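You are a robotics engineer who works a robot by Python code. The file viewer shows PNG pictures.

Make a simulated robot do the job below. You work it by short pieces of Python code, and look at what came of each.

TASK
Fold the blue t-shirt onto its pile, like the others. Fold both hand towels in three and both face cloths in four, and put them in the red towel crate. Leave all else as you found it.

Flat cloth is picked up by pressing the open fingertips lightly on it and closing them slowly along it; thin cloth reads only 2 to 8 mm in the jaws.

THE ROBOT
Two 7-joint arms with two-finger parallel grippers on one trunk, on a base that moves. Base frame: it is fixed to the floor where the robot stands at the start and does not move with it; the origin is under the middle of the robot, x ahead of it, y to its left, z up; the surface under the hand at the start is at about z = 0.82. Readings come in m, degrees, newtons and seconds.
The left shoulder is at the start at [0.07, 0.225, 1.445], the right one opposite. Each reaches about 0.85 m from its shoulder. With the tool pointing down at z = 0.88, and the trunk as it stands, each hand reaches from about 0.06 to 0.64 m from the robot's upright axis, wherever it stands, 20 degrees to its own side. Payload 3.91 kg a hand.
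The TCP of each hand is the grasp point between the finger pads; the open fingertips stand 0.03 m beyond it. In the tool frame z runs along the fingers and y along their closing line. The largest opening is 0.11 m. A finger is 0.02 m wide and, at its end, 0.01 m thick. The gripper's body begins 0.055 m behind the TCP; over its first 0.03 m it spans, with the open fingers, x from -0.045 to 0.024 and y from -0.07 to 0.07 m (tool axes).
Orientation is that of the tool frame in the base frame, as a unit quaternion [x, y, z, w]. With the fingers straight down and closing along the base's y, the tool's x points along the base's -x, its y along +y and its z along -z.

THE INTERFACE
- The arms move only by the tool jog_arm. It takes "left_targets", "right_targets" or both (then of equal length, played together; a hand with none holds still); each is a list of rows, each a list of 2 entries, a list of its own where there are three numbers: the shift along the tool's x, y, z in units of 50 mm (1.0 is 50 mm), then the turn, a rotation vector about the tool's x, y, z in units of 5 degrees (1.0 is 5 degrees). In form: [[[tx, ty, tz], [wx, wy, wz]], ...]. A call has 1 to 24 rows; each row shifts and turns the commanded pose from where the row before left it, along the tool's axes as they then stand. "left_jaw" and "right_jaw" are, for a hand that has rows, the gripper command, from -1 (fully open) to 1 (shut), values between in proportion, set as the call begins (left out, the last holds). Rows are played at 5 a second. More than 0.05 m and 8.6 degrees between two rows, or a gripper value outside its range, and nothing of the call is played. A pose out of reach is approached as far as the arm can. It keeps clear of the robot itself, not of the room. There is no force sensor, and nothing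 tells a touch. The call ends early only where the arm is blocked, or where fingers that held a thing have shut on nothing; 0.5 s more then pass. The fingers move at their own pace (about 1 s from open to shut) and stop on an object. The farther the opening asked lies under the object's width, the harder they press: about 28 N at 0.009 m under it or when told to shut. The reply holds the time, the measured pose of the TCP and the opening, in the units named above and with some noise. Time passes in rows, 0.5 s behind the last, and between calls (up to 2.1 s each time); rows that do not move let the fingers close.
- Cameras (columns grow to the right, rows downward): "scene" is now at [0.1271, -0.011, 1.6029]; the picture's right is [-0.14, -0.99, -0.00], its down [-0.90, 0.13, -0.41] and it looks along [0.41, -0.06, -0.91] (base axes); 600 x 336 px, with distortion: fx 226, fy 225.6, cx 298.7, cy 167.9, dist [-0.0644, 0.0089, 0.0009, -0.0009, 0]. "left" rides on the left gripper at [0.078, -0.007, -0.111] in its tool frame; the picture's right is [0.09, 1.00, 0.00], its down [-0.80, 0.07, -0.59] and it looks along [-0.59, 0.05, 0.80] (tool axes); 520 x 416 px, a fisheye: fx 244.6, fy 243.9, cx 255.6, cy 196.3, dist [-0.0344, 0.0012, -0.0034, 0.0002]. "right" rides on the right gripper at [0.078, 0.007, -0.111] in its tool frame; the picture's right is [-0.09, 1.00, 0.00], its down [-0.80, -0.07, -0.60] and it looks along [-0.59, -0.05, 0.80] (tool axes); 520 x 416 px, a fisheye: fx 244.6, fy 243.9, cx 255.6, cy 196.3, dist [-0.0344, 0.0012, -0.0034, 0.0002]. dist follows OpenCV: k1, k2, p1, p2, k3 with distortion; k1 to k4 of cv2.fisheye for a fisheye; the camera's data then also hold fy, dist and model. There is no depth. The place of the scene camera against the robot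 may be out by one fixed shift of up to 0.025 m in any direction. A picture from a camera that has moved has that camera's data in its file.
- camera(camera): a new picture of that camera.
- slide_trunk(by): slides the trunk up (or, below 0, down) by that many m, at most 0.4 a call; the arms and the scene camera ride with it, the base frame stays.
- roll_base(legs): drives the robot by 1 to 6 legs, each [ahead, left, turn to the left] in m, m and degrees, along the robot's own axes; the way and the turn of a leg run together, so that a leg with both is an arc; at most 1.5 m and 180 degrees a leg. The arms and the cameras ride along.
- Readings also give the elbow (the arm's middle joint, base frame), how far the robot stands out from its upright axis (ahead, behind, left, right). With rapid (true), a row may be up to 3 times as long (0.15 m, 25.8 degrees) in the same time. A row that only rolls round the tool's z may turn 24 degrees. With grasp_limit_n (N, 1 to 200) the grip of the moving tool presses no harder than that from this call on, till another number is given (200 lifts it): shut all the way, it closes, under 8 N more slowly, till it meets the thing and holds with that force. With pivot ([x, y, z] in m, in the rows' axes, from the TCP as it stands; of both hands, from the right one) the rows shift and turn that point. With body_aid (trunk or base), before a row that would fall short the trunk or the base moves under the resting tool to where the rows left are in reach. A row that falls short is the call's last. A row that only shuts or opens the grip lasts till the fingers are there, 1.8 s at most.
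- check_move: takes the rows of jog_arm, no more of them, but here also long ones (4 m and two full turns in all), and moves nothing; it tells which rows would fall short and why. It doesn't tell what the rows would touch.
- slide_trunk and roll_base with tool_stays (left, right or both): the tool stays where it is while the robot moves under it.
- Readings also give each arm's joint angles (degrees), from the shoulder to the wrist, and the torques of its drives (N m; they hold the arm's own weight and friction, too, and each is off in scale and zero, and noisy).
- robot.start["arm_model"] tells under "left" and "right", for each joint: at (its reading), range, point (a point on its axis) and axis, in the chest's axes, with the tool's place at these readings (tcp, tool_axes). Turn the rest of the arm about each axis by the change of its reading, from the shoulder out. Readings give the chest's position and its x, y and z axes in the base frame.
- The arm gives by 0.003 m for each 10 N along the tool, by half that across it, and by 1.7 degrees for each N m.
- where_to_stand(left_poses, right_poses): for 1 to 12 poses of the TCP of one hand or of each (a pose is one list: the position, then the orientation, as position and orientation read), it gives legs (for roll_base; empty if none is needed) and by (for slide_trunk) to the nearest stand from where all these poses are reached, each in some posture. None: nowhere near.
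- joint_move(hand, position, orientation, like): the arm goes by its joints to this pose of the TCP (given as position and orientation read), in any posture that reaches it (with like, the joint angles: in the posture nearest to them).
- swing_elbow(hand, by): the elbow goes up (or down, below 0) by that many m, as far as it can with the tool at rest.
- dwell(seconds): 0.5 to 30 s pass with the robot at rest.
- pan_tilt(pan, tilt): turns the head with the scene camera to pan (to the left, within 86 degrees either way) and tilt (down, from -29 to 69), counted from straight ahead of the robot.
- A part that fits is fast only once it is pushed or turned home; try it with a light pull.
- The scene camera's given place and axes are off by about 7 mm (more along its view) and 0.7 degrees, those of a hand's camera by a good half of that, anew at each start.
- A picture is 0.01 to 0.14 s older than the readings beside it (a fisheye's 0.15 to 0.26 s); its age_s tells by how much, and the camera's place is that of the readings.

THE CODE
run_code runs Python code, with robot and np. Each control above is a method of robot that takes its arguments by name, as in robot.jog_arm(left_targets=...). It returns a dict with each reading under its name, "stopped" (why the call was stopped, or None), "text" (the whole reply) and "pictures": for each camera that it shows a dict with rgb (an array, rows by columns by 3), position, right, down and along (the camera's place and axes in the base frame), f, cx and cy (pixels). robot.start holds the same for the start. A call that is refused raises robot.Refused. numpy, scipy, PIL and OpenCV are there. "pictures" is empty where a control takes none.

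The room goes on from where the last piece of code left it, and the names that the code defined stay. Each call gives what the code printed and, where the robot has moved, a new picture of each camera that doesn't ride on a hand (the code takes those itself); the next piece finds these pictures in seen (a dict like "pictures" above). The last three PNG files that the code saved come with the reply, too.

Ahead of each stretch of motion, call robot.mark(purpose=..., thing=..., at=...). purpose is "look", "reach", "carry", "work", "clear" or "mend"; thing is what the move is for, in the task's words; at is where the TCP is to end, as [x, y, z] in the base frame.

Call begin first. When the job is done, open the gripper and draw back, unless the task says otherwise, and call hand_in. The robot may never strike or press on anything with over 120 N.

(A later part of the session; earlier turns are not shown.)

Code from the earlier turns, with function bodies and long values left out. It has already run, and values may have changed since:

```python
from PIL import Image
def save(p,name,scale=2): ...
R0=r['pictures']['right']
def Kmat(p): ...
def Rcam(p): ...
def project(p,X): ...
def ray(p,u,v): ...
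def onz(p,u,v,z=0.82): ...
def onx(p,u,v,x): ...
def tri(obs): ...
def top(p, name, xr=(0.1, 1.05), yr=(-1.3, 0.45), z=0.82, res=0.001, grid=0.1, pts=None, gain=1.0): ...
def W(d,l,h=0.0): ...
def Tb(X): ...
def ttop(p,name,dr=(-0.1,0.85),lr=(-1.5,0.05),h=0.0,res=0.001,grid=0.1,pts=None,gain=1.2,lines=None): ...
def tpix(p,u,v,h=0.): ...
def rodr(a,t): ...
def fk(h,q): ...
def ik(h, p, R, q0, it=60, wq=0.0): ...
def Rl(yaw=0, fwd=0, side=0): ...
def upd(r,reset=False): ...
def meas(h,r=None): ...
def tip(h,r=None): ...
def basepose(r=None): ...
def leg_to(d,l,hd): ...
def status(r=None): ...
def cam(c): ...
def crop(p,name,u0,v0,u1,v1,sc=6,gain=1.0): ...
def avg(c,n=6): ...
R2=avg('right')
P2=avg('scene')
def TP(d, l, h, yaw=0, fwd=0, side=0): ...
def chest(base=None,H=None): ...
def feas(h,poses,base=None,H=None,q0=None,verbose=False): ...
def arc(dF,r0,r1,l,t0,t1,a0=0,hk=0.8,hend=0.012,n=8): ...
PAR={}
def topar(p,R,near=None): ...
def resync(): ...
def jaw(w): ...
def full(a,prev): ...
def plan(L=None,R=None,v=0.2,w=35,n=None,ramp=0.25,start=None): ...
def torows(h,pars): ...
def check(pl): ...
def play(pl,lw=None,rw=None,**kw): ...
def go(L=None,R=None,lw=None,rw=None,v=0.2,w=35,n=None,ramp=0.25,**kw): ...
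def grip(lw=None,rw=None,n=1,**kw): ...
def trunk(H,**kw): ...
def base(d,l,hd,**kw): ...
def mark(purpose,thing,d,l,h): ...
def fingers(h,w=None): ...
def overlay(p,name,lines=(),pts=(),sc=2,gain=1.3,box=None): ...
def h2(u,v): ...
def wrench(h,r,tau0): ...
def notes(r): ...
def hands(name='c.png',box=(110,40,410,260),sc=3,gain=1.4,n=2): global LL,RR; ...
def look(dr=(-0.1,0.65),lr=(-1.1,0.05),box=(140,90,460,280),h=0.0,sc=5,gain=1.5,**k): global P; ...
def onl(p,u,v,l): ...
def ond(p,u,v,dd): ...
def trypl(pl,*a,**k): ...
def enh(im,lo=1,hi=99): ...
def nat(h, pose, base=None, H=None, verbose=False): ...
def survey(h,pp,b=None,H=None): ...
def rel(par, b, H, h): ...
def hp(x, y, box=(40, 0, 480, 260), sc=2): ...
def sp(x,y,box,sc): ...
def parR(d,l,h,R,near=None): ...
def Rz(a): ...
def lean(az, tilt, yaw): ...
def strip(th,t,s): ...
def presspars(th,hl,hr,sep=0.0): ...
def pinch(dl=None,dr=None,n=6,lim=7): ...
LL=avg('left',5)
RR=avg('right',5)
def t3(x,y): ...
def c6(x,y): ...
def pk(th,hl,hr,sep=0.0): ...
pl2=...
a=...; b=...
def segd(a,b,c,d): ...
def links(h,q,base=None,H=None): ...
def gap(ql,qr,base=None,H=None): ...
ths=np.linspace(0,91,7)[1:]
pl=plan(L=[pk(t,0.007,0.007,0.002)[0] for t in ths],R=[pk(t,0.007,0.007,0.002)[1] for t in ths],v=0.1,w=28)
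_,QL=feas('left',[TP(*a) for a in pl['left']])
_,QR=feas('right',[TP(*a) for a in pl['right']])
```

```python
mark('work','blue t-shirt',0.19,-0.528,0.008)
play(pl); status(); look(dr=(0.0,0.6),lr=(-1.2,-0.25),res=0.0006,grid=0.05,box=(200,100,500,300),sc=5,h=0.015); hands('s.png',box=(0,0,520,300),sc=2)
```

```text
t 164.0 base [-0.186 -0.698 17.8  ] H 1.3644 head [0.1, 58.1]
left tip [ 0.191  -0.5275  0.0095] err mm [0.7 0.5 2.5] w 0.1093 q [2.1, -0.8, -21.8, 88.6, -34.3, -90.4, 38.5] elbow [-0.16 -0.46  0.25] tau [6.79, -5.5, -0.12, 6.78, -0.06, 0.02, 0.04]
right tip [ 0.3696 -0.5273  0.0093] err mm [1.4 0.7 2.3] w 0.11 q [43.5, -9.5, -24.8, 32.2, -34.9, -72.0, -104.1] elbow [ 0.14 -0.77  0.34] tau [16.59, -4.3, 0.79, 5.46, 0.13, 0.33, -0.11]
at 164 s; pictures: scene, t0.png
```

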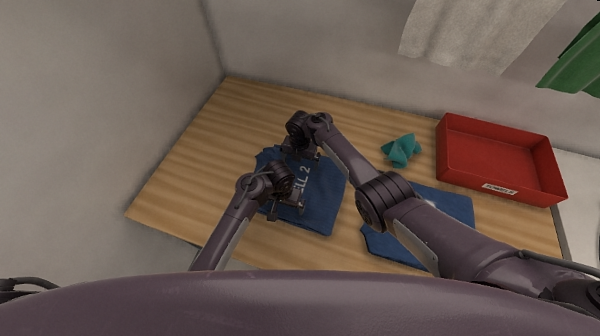

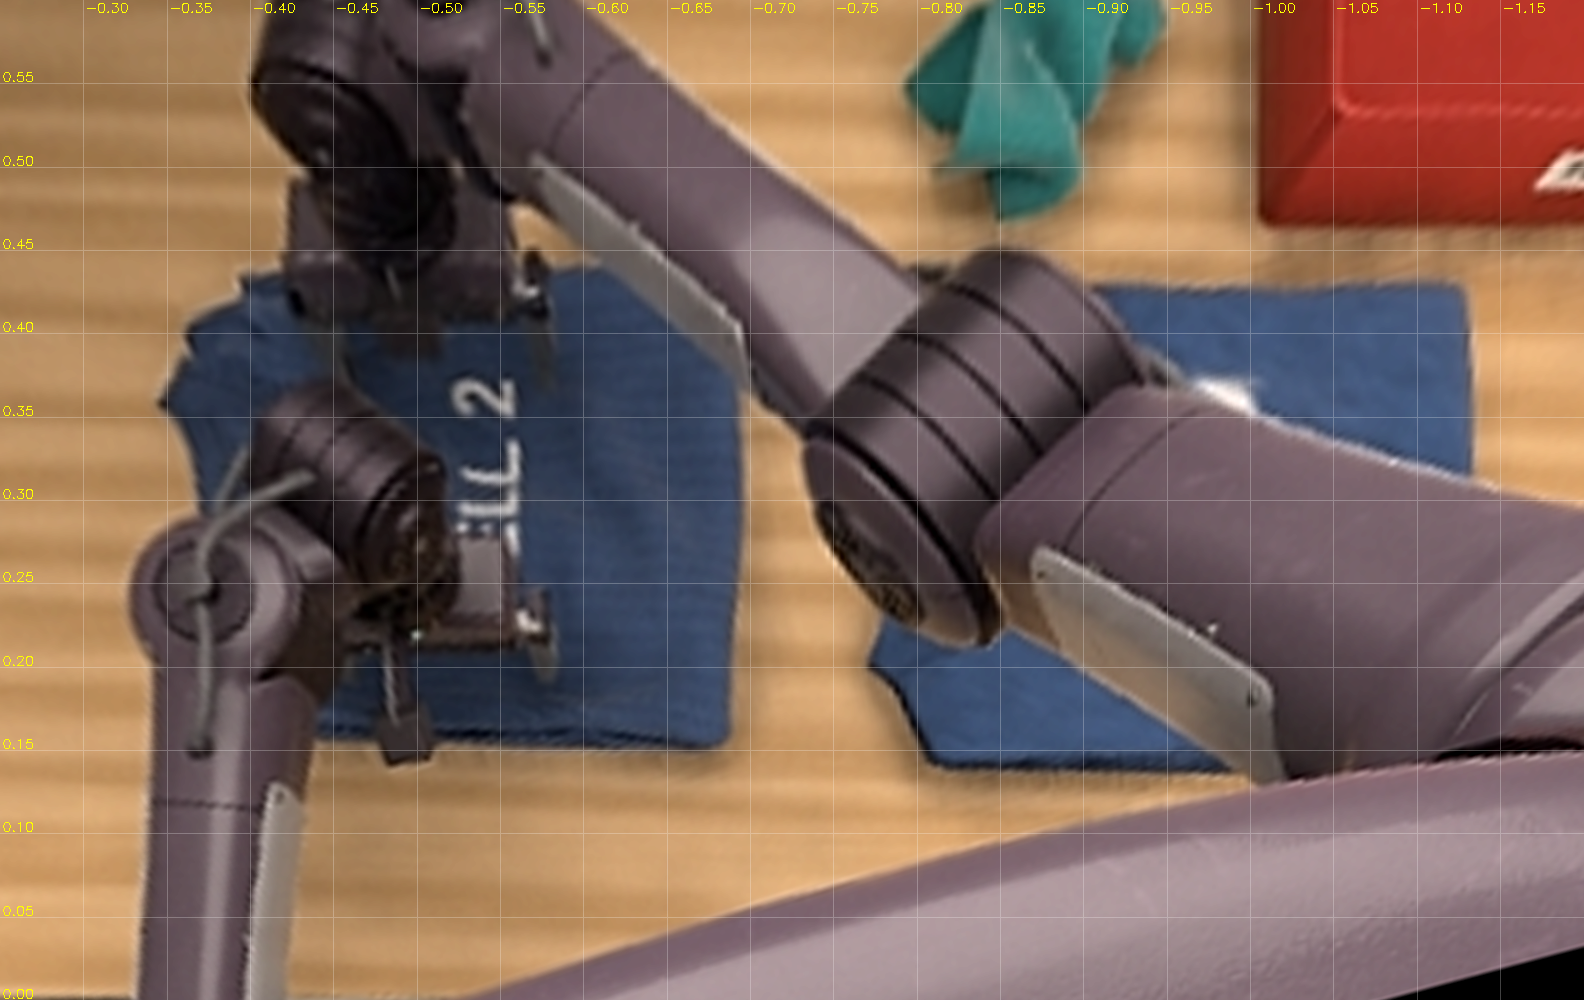

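```python
mark('reach','blue t-shirt',0.195,-0.685,0.01)
go(L=[(0.19,-0.528,0.05,0,0,0)],R=[(0.372,-0.528,0.05,180,0,0)],v=0.1)
base(-0.17,-0.853,18); status()
hands('c1.png',box=(0,0,520,300),sc=2)
Image.fromarray(np.hstack([ttop(LL,None,dr=(0.1,0.3),lr=(-0.8,-0.6),res=0.0003,grid=0.02,h=0.01,gain=1.6),ttop(RR,None,dr=(0.3,0.5),lr=(-0.8,-0.6),res=0.0003,grid=0.02,h=0.01,gain=1.3)])).save('t1.png')
```

```text
t 167.5 base [-0.168 -0.854 18.   ] H 1.3644 head [0.1, 58.1]
left tip [ 0.2051 -0.6839  0.05  ] err mm [0. 0. 0.] w 0.1095 q [0.1, -4.8, -18.4, 95.4, -35.5, -98.1, 35.9] elbow [-0.15 -0.64  0.25] tau [10.07, -5.73, -0.46, 9.03, 0.14, 0.02, 0.0]
right tip [ 0.3878 -0.6839  0.05  ] err mm [0. 0. 0.] w 0.11 q [41.5, -9.2, -19.6, 41.6, -42.3, -80.7, -99.6] elbow [ 0.15 -0.93  0.34] tau [18.25, -4.51, 0.95, 6.71, 0.11, 0.01, -0.07]
at 168 s; pictures: scene, t1.png
```

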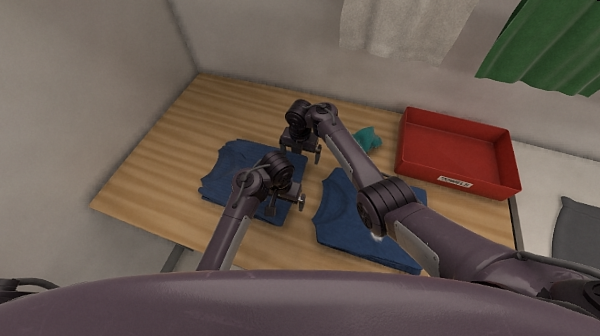

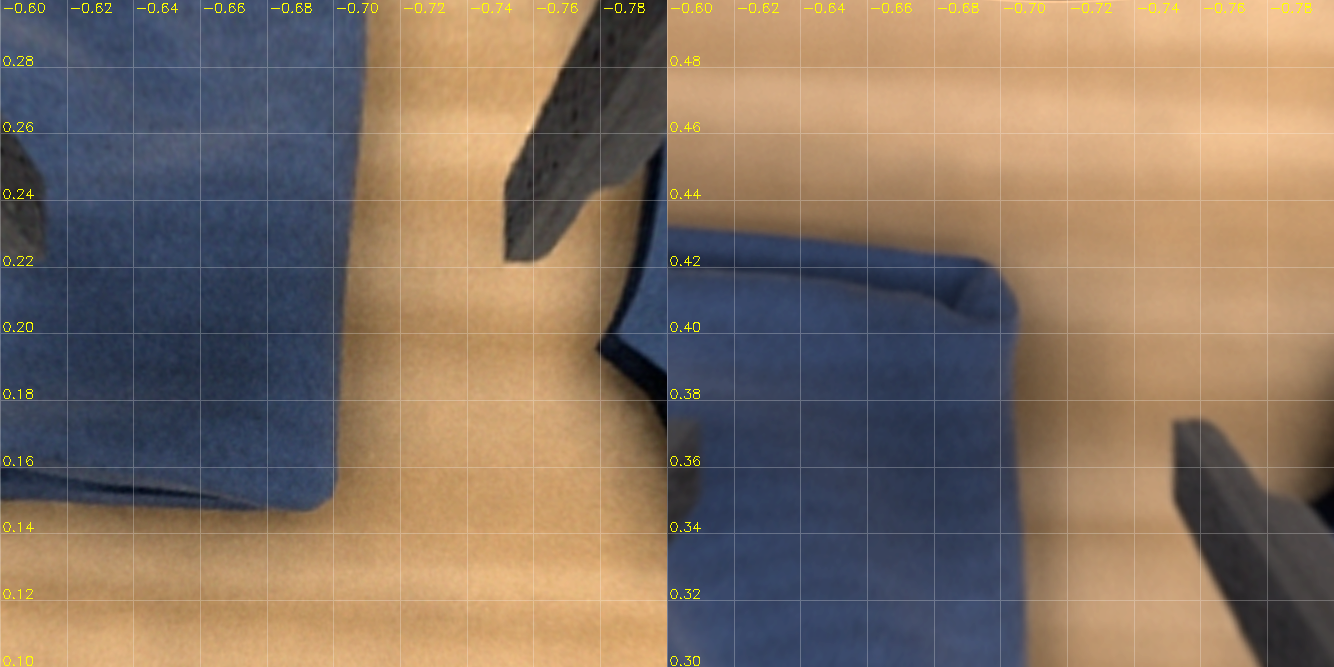

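```python
pl=plan(L=[(0.19,-0.686,0.028,0,0,6),(0.19,-0.686,0.004,0,0,6)],R=[(0.38,-0.687,0.028,180,0,6),(0.38,-0.687,0.004,180,0,6)],v=[0.035,0.035])
if trypl(pl,0.045,0.045):
    status(); hands('c0.png')
    mark('carry','blue t-shirt',0.185,-1.11,0.05)
    pinch((0,0.008,0.002),(0,0.008,0.002)); status(); hands('c1.png')
```

```text
check 10 rows: every row is in reach
t 169.8 base [-0.168 -0.854 18.   ] H 1.3646 head [0.1, 58.1]
left tip [ 0.1896 -0.6859  0.0061] err mm [-0.3  0.1  2.1] w 0.0453 q [3.0, 3.8, -30.5, 89.9, -32.1, -92.2, 44.4] elbow [-0.14 -0.6   0.25] tau [8.81, -3.65, 0.44, 7.13, 0.24, -0.03, 0.11]
right tip [ 0.3801 -0.6866  0.0061] err mm [0.2 0.3 2.1] w 0.045 q [38.4, -6.4, -21.4, 39.9, -40.6, -69.4, -102.1] elbow [ 0.14 -0.95  0.32] tau [16.11, -3.36, 1.09, 5.53, 0.16, 0.07, -0.04]
t 174.7 base [-0.168 -0.854 18.   ] H 1.3644 head [0.1, 58.1]
left tip [ 0.1903 -0.6782  0.0082] err mm [ 0.1 -0.3  2.2] w 0.0149 q [2.6, 4.3, -29.5, 90.8, -32.4, -92.1, 43.7] elbow [-0.15 -0.6   0.25] tau [7.94, -3.35, 1.54, 7.7, 0.21, -0.16, -0.02]
right tip [ 0.38   -0.6781  0.0088] err mm [0.1 0.8 2.8] w 0.0106 q [39.5, -7.3, -21.8, 38.4, -39.7, -69.2, -101.9] elbow [ 0.14 -0.94  0.33] tau [14.95, -2.5, 0.84, 5.48, 0.05, 0.01, -0.05]
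at 175 s; pictures: scene, c0.png, c1.png
```

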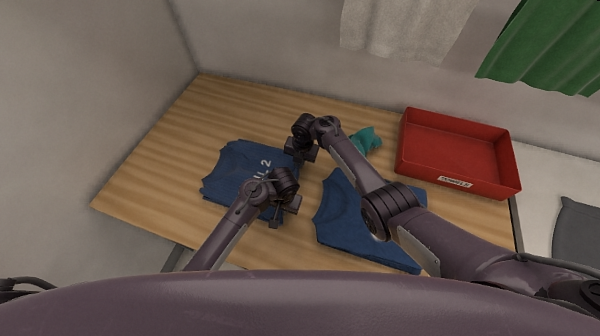

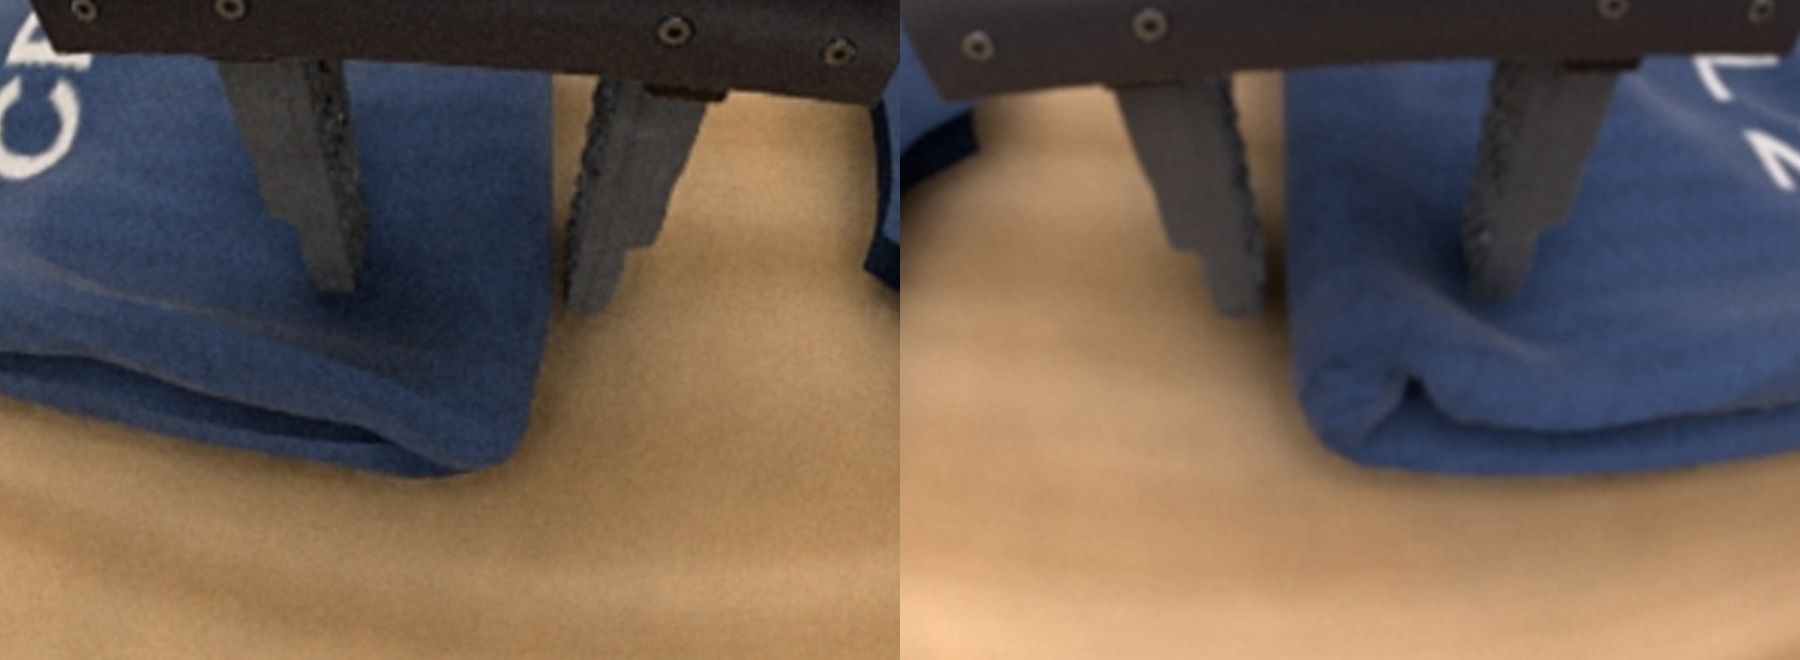

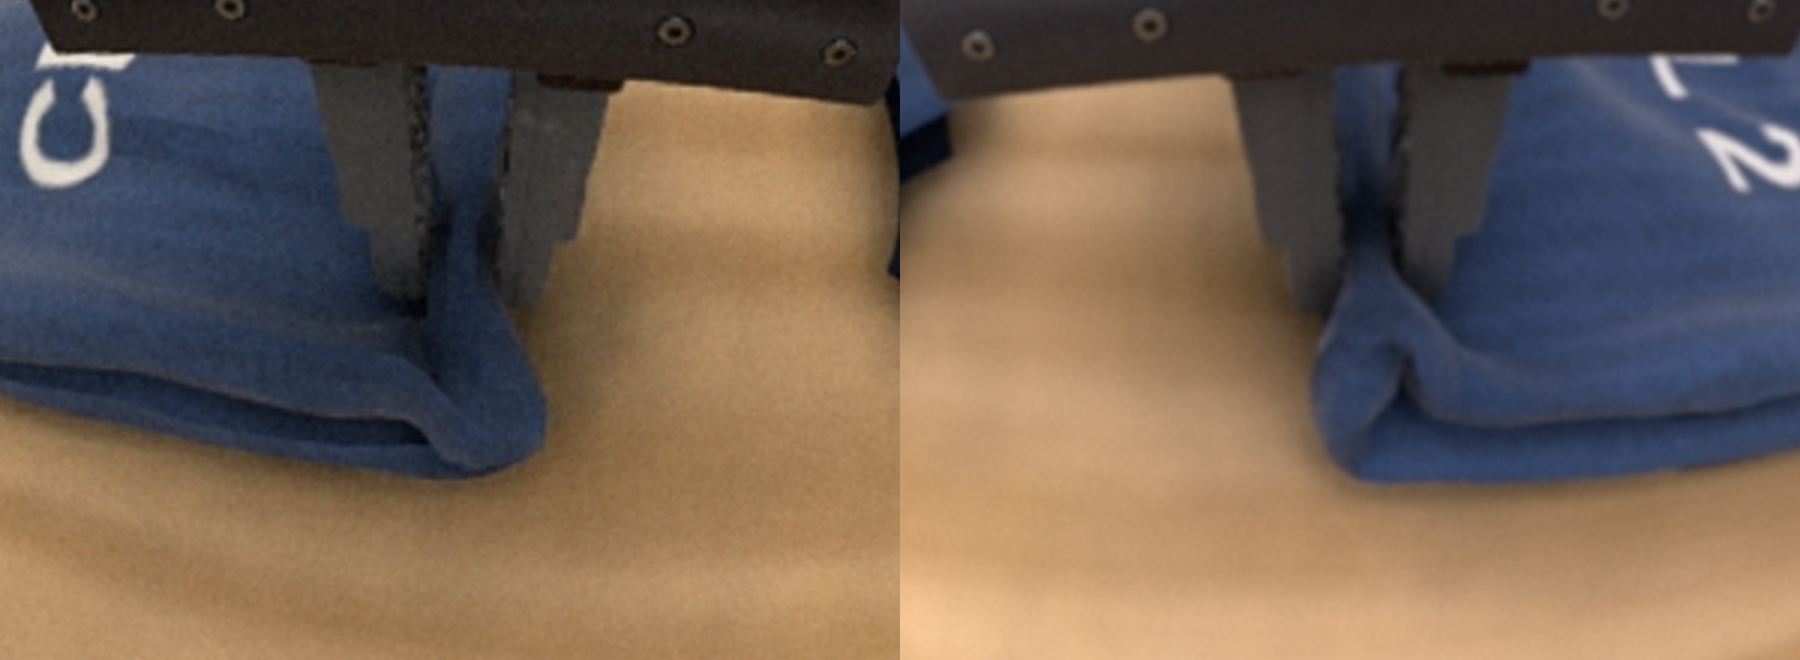

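```python
def gaps(pl):
    _,QL=feas('left',[TP(*a) for a in pl['left']]); _,QR=feas('right',[TP(*a) for a in pl['right']])
    print('gap',np.round([gap(a,b) for a,b in zip(QL[::2],QR[::2])],3),'q',QL[-1].round(),QR[-1].round())
pl=plan(L=[(0.185,-0.682,0.10,0,12,12)],R=[(0.375,-0.682,0.10,180,12,12)],v=0.08); gaps(pl)
if trypl(pl,0,0,grasp_limit_n=30):
    trunk(1.444); status(); hands('c1.png',box=(0,0,520,300),sc=2); look(dr=(0.0,0.6),lr=(-1.2,-0.25),res=0.0006,grid=0.05,box=(170,100,470,300),sc=5,h=0.015)
```

```text
gap [0.069 0.07  0.071 0.073] q [  2.  12. -37. 111. -32. -99.  51.] [ 26.  -3. -21.  74. -47. -78. -92.]
check 8 rows: every row is in reach
t 179.0 base [-0.168 -0.854 18.   ] H 1.4443 head [0.1, 58.1]
left tip [ 0.185  -0.6809  0.1788] err mm [0. 0. 0.] w 0.0076 q [1.3, 12.0, -37.1, 111.3, -33.8, -99.0, 52.3] elbow [-0.17 -0.56  0.33] tau [7.47, -4.36, 0.68, 9.19, 0.42, -0.16, 0.1]
right tip [ 0.375  -0.6815  0.1793] err mm [0. 0. 0.] w 0.0078 q [25.6, -2.8, -20.8, 74.6, -46.8, -79.1, -92.7] elbow [ 0.1  -0.98  0.36] tau [15.18, -4.2, 1.78, 7.75, 0.24, 0.12, 0.0]
at 179 s; pictures: scene, t0.png, s.png
```

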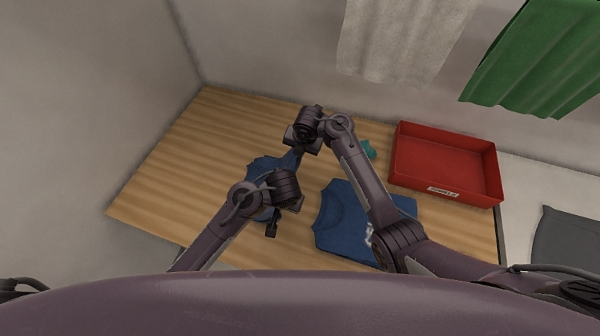

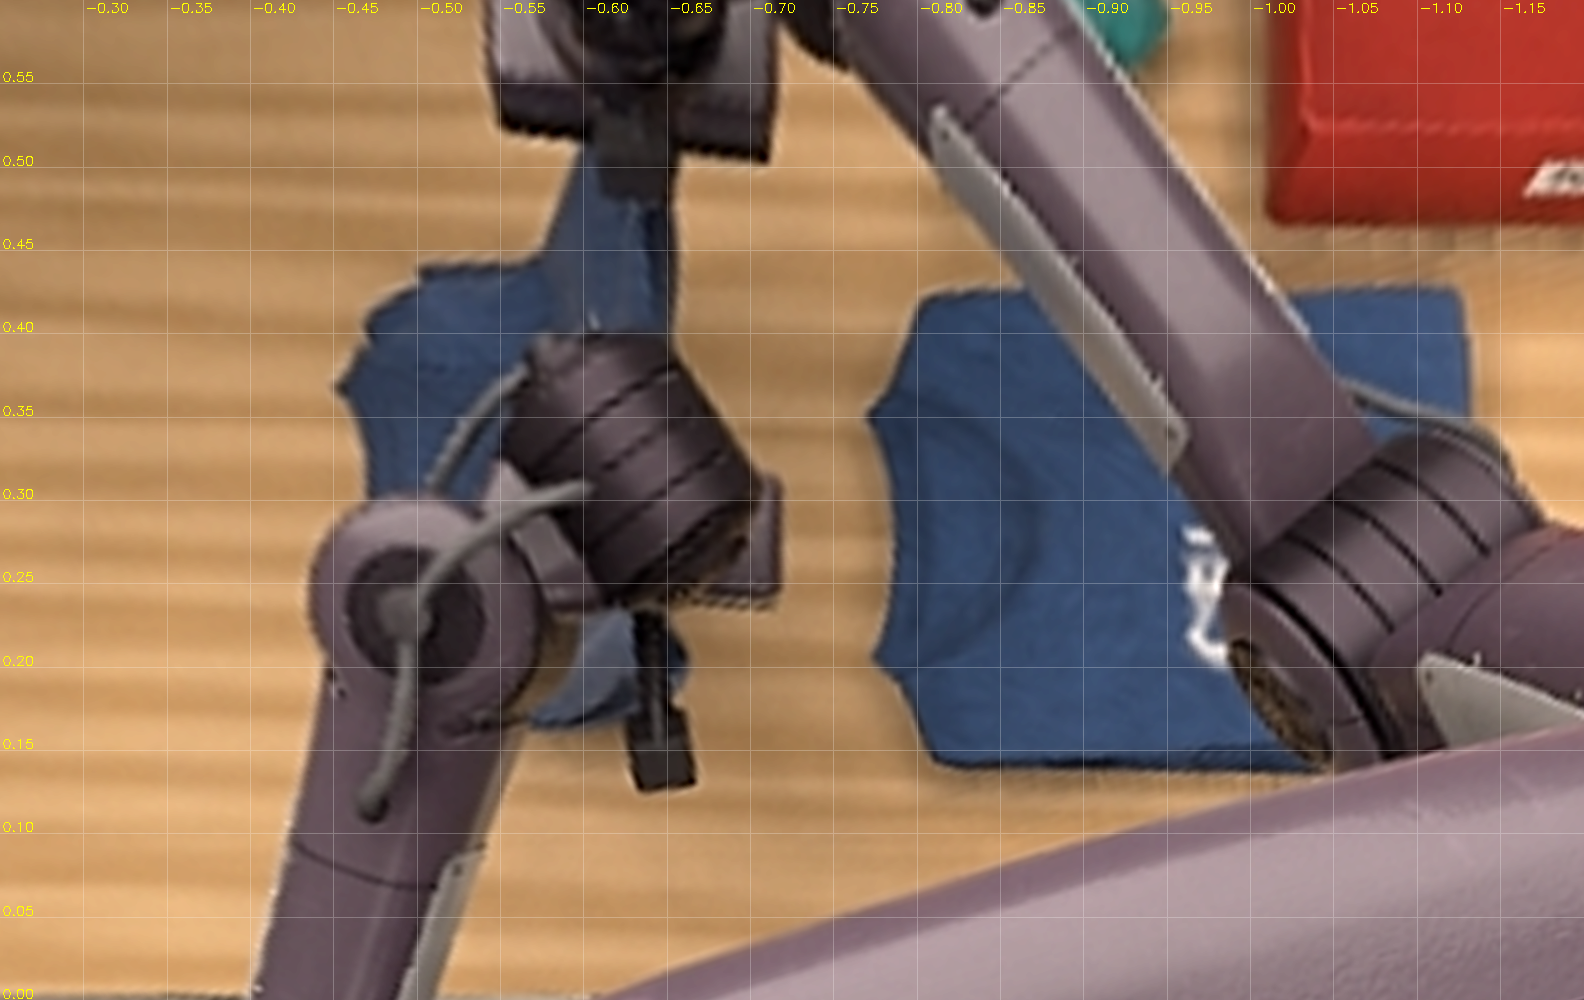

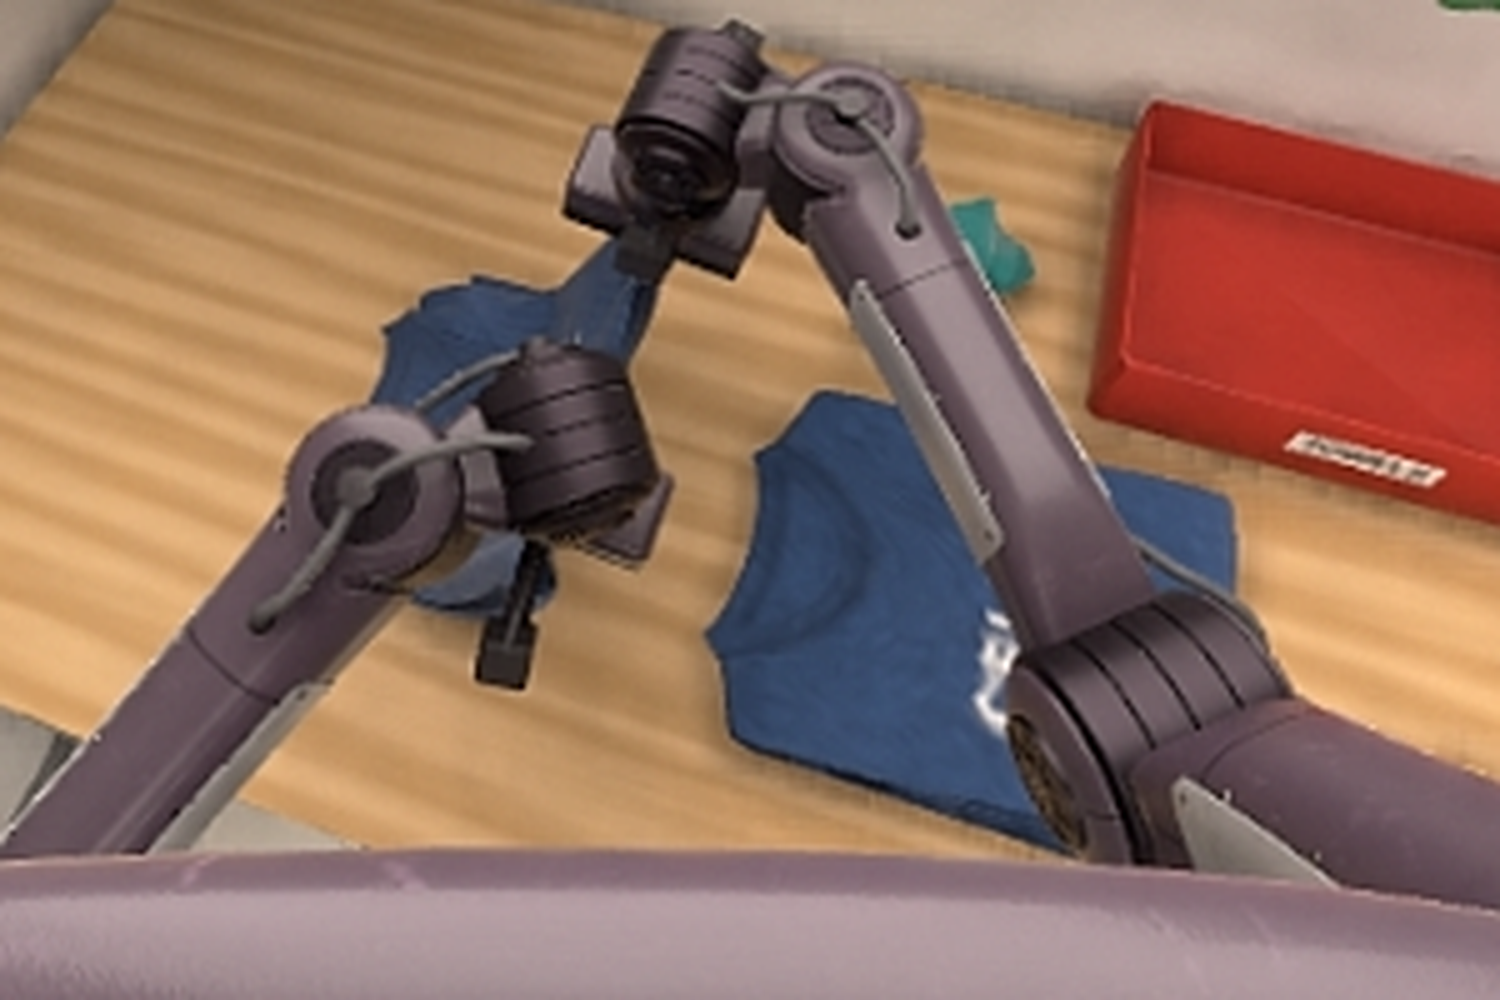

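```python
print(tpix(P2,437,268,-0.82).round(3),tpix(P2,435,263,-0.82).round(3),tpix(R2,333/3,278/3,-0.82).round(3),tpix(R0,168/2,134/2,-0.82).round(3))
crop(P2,'s.png',420,235,600,300,8,1.6)
for b in[(-0.168,-1.10,18),(-0.25,-1.2,18),(-0.24,-1.18,22)]:
  for H in(1.38,):
    _,QL=feas('left',[TP(0.183,-1.10,0.05,0,5,8)],b,H); E,QR=feas('right',[TP(0.373,-1.10,0.05,180,5,8)],b,H); print(b,H,gap(QL[0],QR[0],b,H),E,QL.round(),QR.round())
```

```text
[ 0.037 -1.405 -0.82 ] [ 0.07 -1.4  -0.82] [ 0.027 -1.395 -0.82 ] [ 0.035 -1.392 -0.82 ]
(-0.168, -1.1, 18) 1.38 0.020381226399078245 [0.00186509] [[ 12.  -5. -57.  82. -25. -95.  63.]] [[ 16.   4.   1.  76. -65. -79. -98.]]
(-0.25, -1.2, 18) 1.38 0.04307387547651578 [0.00327424] [[ 18.  -4. -42.  76. -28. -91.  51.]] [[  40.    1.  -15.   42.  -42.  -68. -108.]]
(-0.24, -1.18, 22) 1.38 0.0412522546641923 [0.00156619] [[ 19.  -7. -47.  73. -27. -90.  52.]] [[  32.    6.   -9.   55.  -50.  -71. -103.]]
at 179 s; pictures: s.png
```

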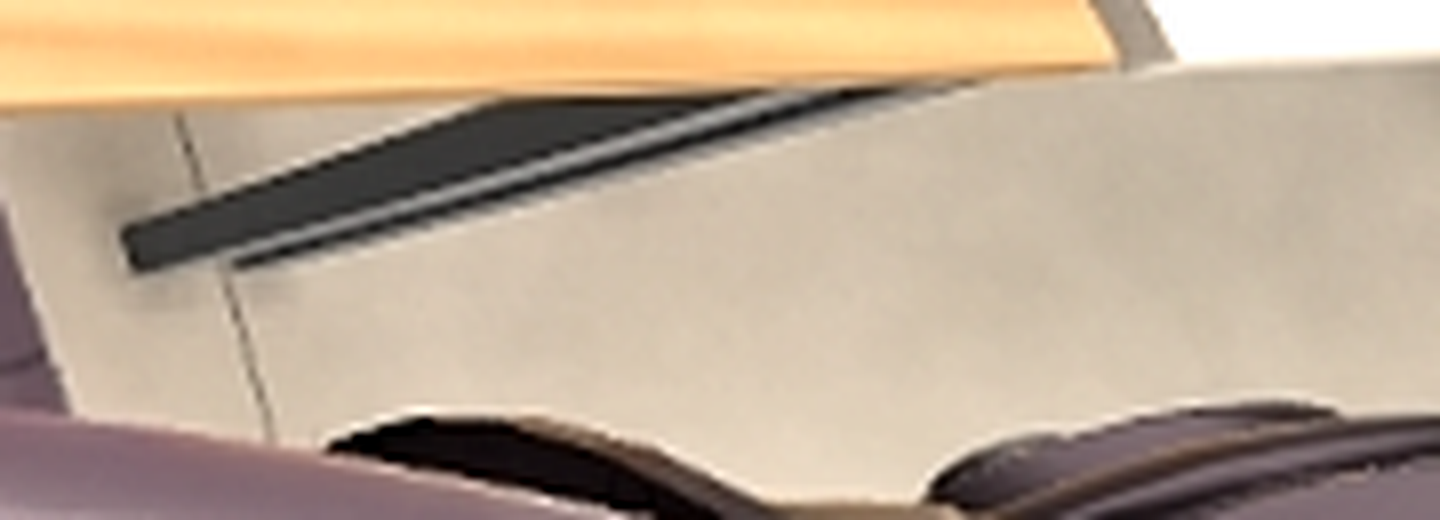

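```python
base(-0.245,-0.875,18,tool_stays='both'); status()
d0,l0,h0=basepose(); 
base(d0-(PAR['left'][0]-0.181),l0-0.315,h0); status()
hands('c1.png',box=(0,0,520,300),sc=2); look(dr=(0.0,0.6),lr=(-1.35,-0.55),res=0.0006,grid=0.05,box=(170,100,470,300),sc=5,h=0.04); Image.open('c1.png').save('c2.png')
```

```text
t 182.2 base [-0.251 -0.871 17.9  ] H 1.4443 head [0.1, 58.1]
left tip [ 0.1846 -0.6809  0.179 ] err mm [0. 0. 0.] w 0.0076 q [11.2, 6.0, -32.7, 98.0, -33.1, -96.3, 46.0] elbow [-0.19 -0.6   0.33] tau [11.94, -5.53, 1.64, 9.6, 0.32, -0.11, 0.08]
right tip [ 0.3753 -0.681   0.1793] err mm [0. 0. 0.] w 0.0078 q [42.0, -4.2, -22.8, 50.6, -40.6, -69.2, -98.7] elbow [ 0.08 -0.97  0.42] tau [19.0, -2.99, 1.76, 7.43, 0.36, 0.21, -0.03]
t 185.0 base [-0.252 -1.187 17.8  ] H 1.4443 head [0.1, 58.1]
left tip [ 0.1789 -0.9947  0.1793] err mm [0. 0. 0.] w 0.0076 q [11.2, 6.0, -32.8, 98.0, -33.1, -96.3, 46.0] elbow [-0.19 -0.91  0.33] tau [12.02, -4.93, 1.75, 9.17, 0.37, 0.02, 0.01]
right tip [ 0.3697 -0.995   0.1795] err mm [0. 0. 0.] w 0.0078 q [42.0, -4.1, -22.7, 50.6, -40.6, -69.2, -98.7] elbow [ 0.08 -1.29  0.42] tau [19.36, -3.44, 1.86, 7.26, 0.43, 0.34, -0.06]
at 185 s; pictures: scene, t0.png, s.png
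```

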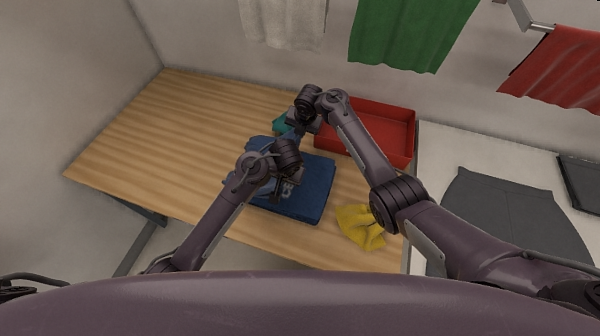

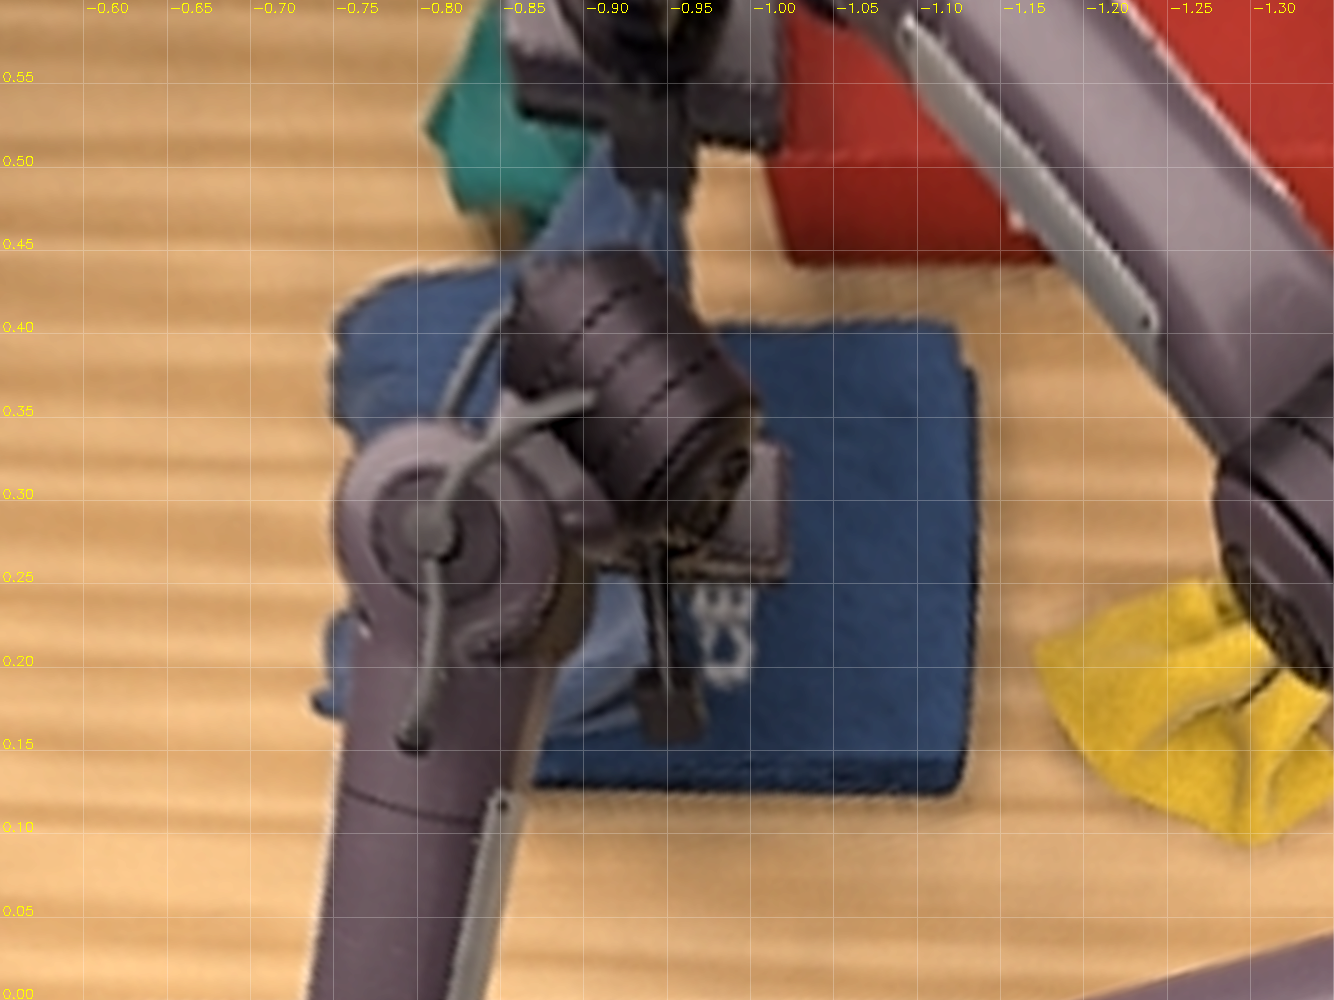

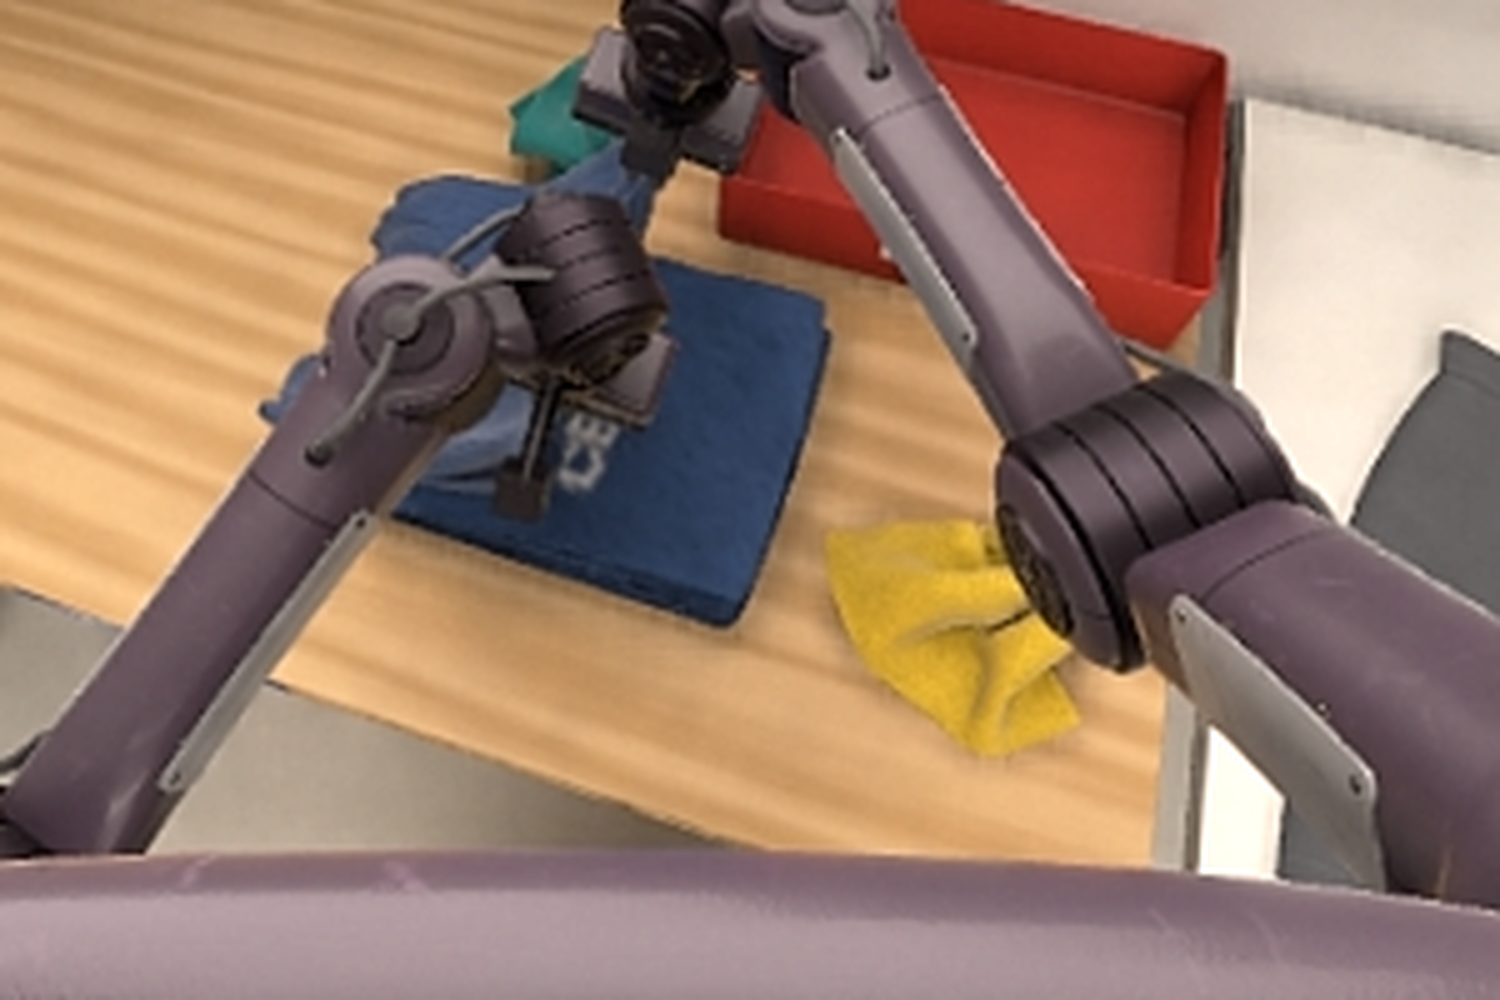

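View /workdir/runs/start0/c2.png

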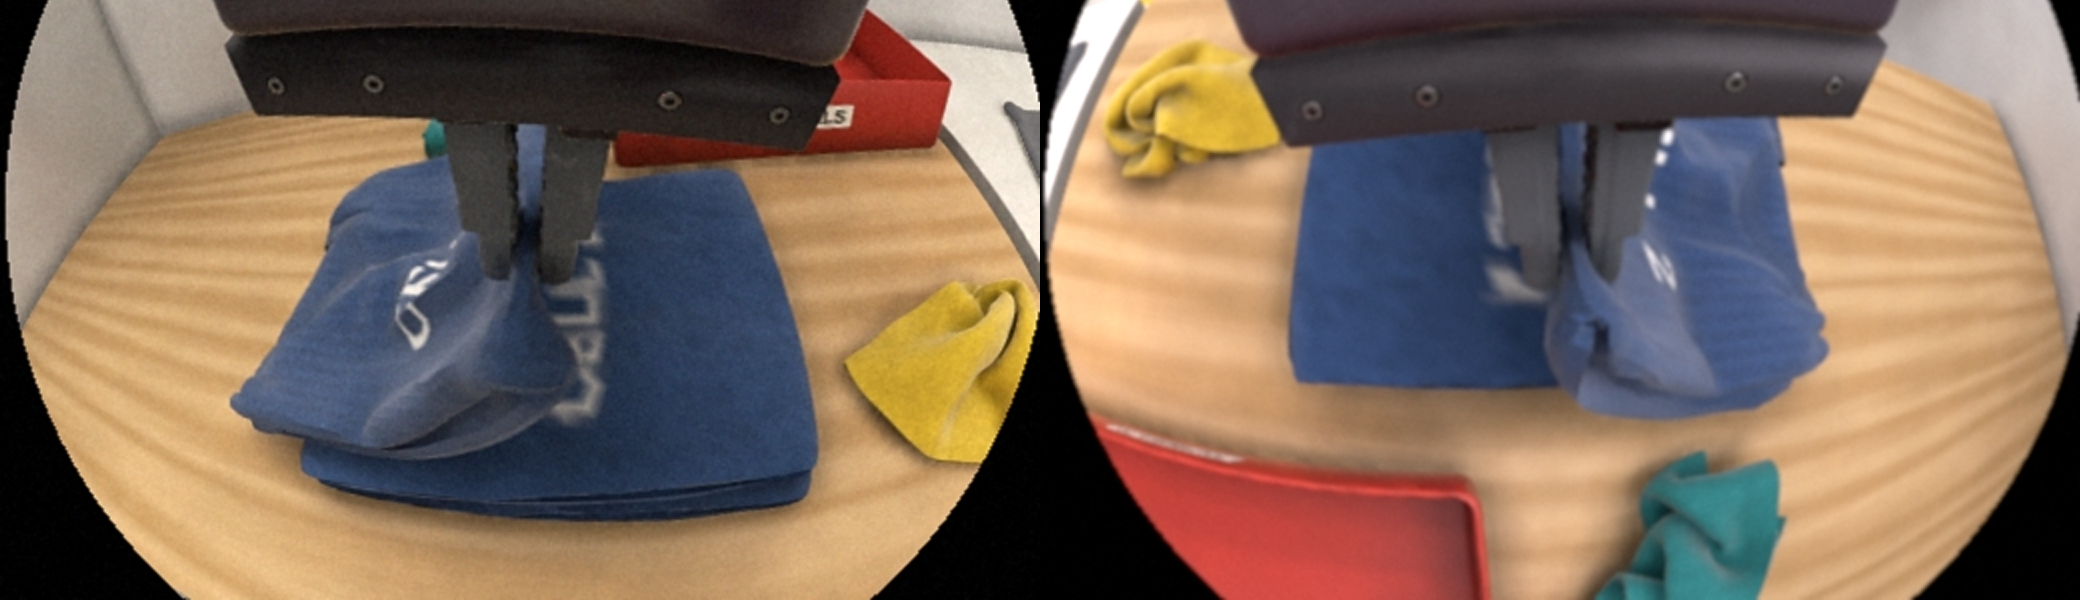

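```python
Image.fromarray(np.vstack([ttop(RR,None,dr=(0.25,0.5),lr=(-1.2,-0.7),res=0.0005,grid=0.02,h=0.04,gain=1.3),ttop(LL,None,dr=(0.05,0.3),lr=(-1.2,-0.7),res=0.0005,grid=0.02,h=0.04,gain=1.6)])).save('t1.png')
```

```text
at 185 s; pictures: t1.png
```

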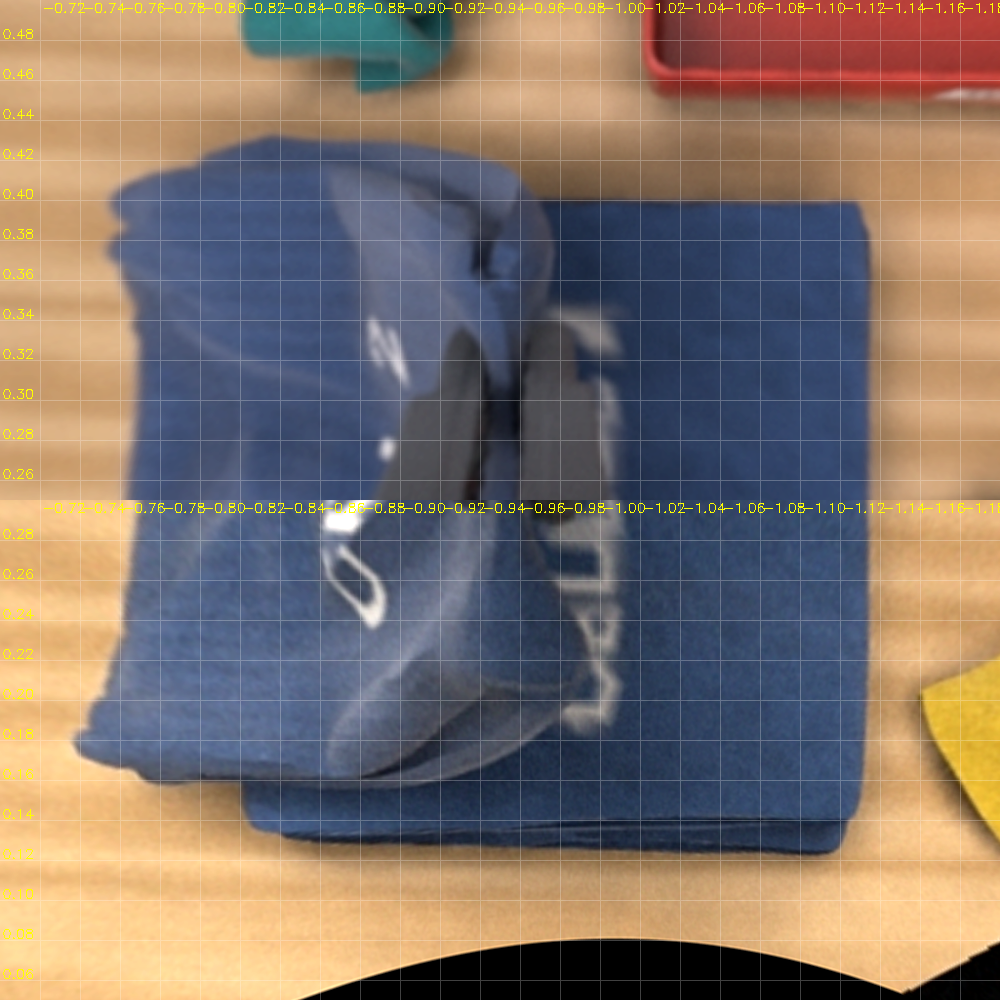

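```python
status()
print(PAR)
import inspect
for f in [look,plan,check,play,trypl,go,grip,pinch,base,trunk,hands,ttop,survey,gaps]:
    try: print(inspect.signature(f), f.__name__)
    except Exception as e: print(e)
look((0.0,0.6),(-1.45,-0.6),(200,60,460,260),0.04,4)
```

```text
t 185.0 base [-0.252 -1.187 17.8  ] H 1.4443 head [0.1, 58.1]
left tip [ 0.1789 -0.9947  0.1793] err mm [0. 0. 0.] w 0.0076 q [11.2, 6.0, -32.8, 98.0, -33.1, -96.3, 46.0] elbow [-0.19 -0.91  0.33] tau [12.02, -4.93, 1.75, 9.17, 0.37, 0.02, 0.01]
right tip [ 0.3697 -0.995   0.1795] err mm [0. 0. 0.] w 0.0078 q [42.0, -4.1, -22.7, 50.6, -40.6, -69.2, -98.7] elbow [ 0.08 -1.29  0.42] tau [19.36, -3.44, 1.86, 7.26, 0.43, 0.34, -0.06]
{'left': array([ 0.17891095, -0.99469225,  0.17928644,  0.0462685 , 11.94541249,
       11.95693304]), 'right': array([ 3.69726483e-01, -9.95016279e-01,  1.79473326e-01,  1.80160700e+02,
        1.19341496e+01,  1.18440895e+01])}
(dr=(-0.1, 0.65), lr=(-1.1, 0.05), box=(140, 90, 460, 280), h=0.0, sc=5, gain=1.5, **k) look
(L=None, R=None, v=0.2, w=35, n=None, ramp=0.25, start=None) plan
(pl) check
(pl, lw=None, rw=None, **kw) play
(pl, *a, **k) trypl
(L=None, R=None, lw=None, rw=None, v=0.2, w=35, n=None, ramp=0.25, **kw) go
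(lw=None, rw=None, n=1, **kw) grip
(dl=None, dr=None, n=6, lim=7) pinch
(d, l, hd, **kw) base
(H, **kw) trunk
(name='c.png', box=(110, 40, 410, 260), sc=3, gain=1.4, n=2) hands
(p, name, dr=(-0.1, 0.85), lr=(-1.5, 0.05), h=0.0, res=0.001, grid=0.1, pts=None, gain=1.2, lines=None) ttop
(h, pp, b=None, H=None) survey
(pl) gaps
at 185 s; pictures: t0.png, s.png
```

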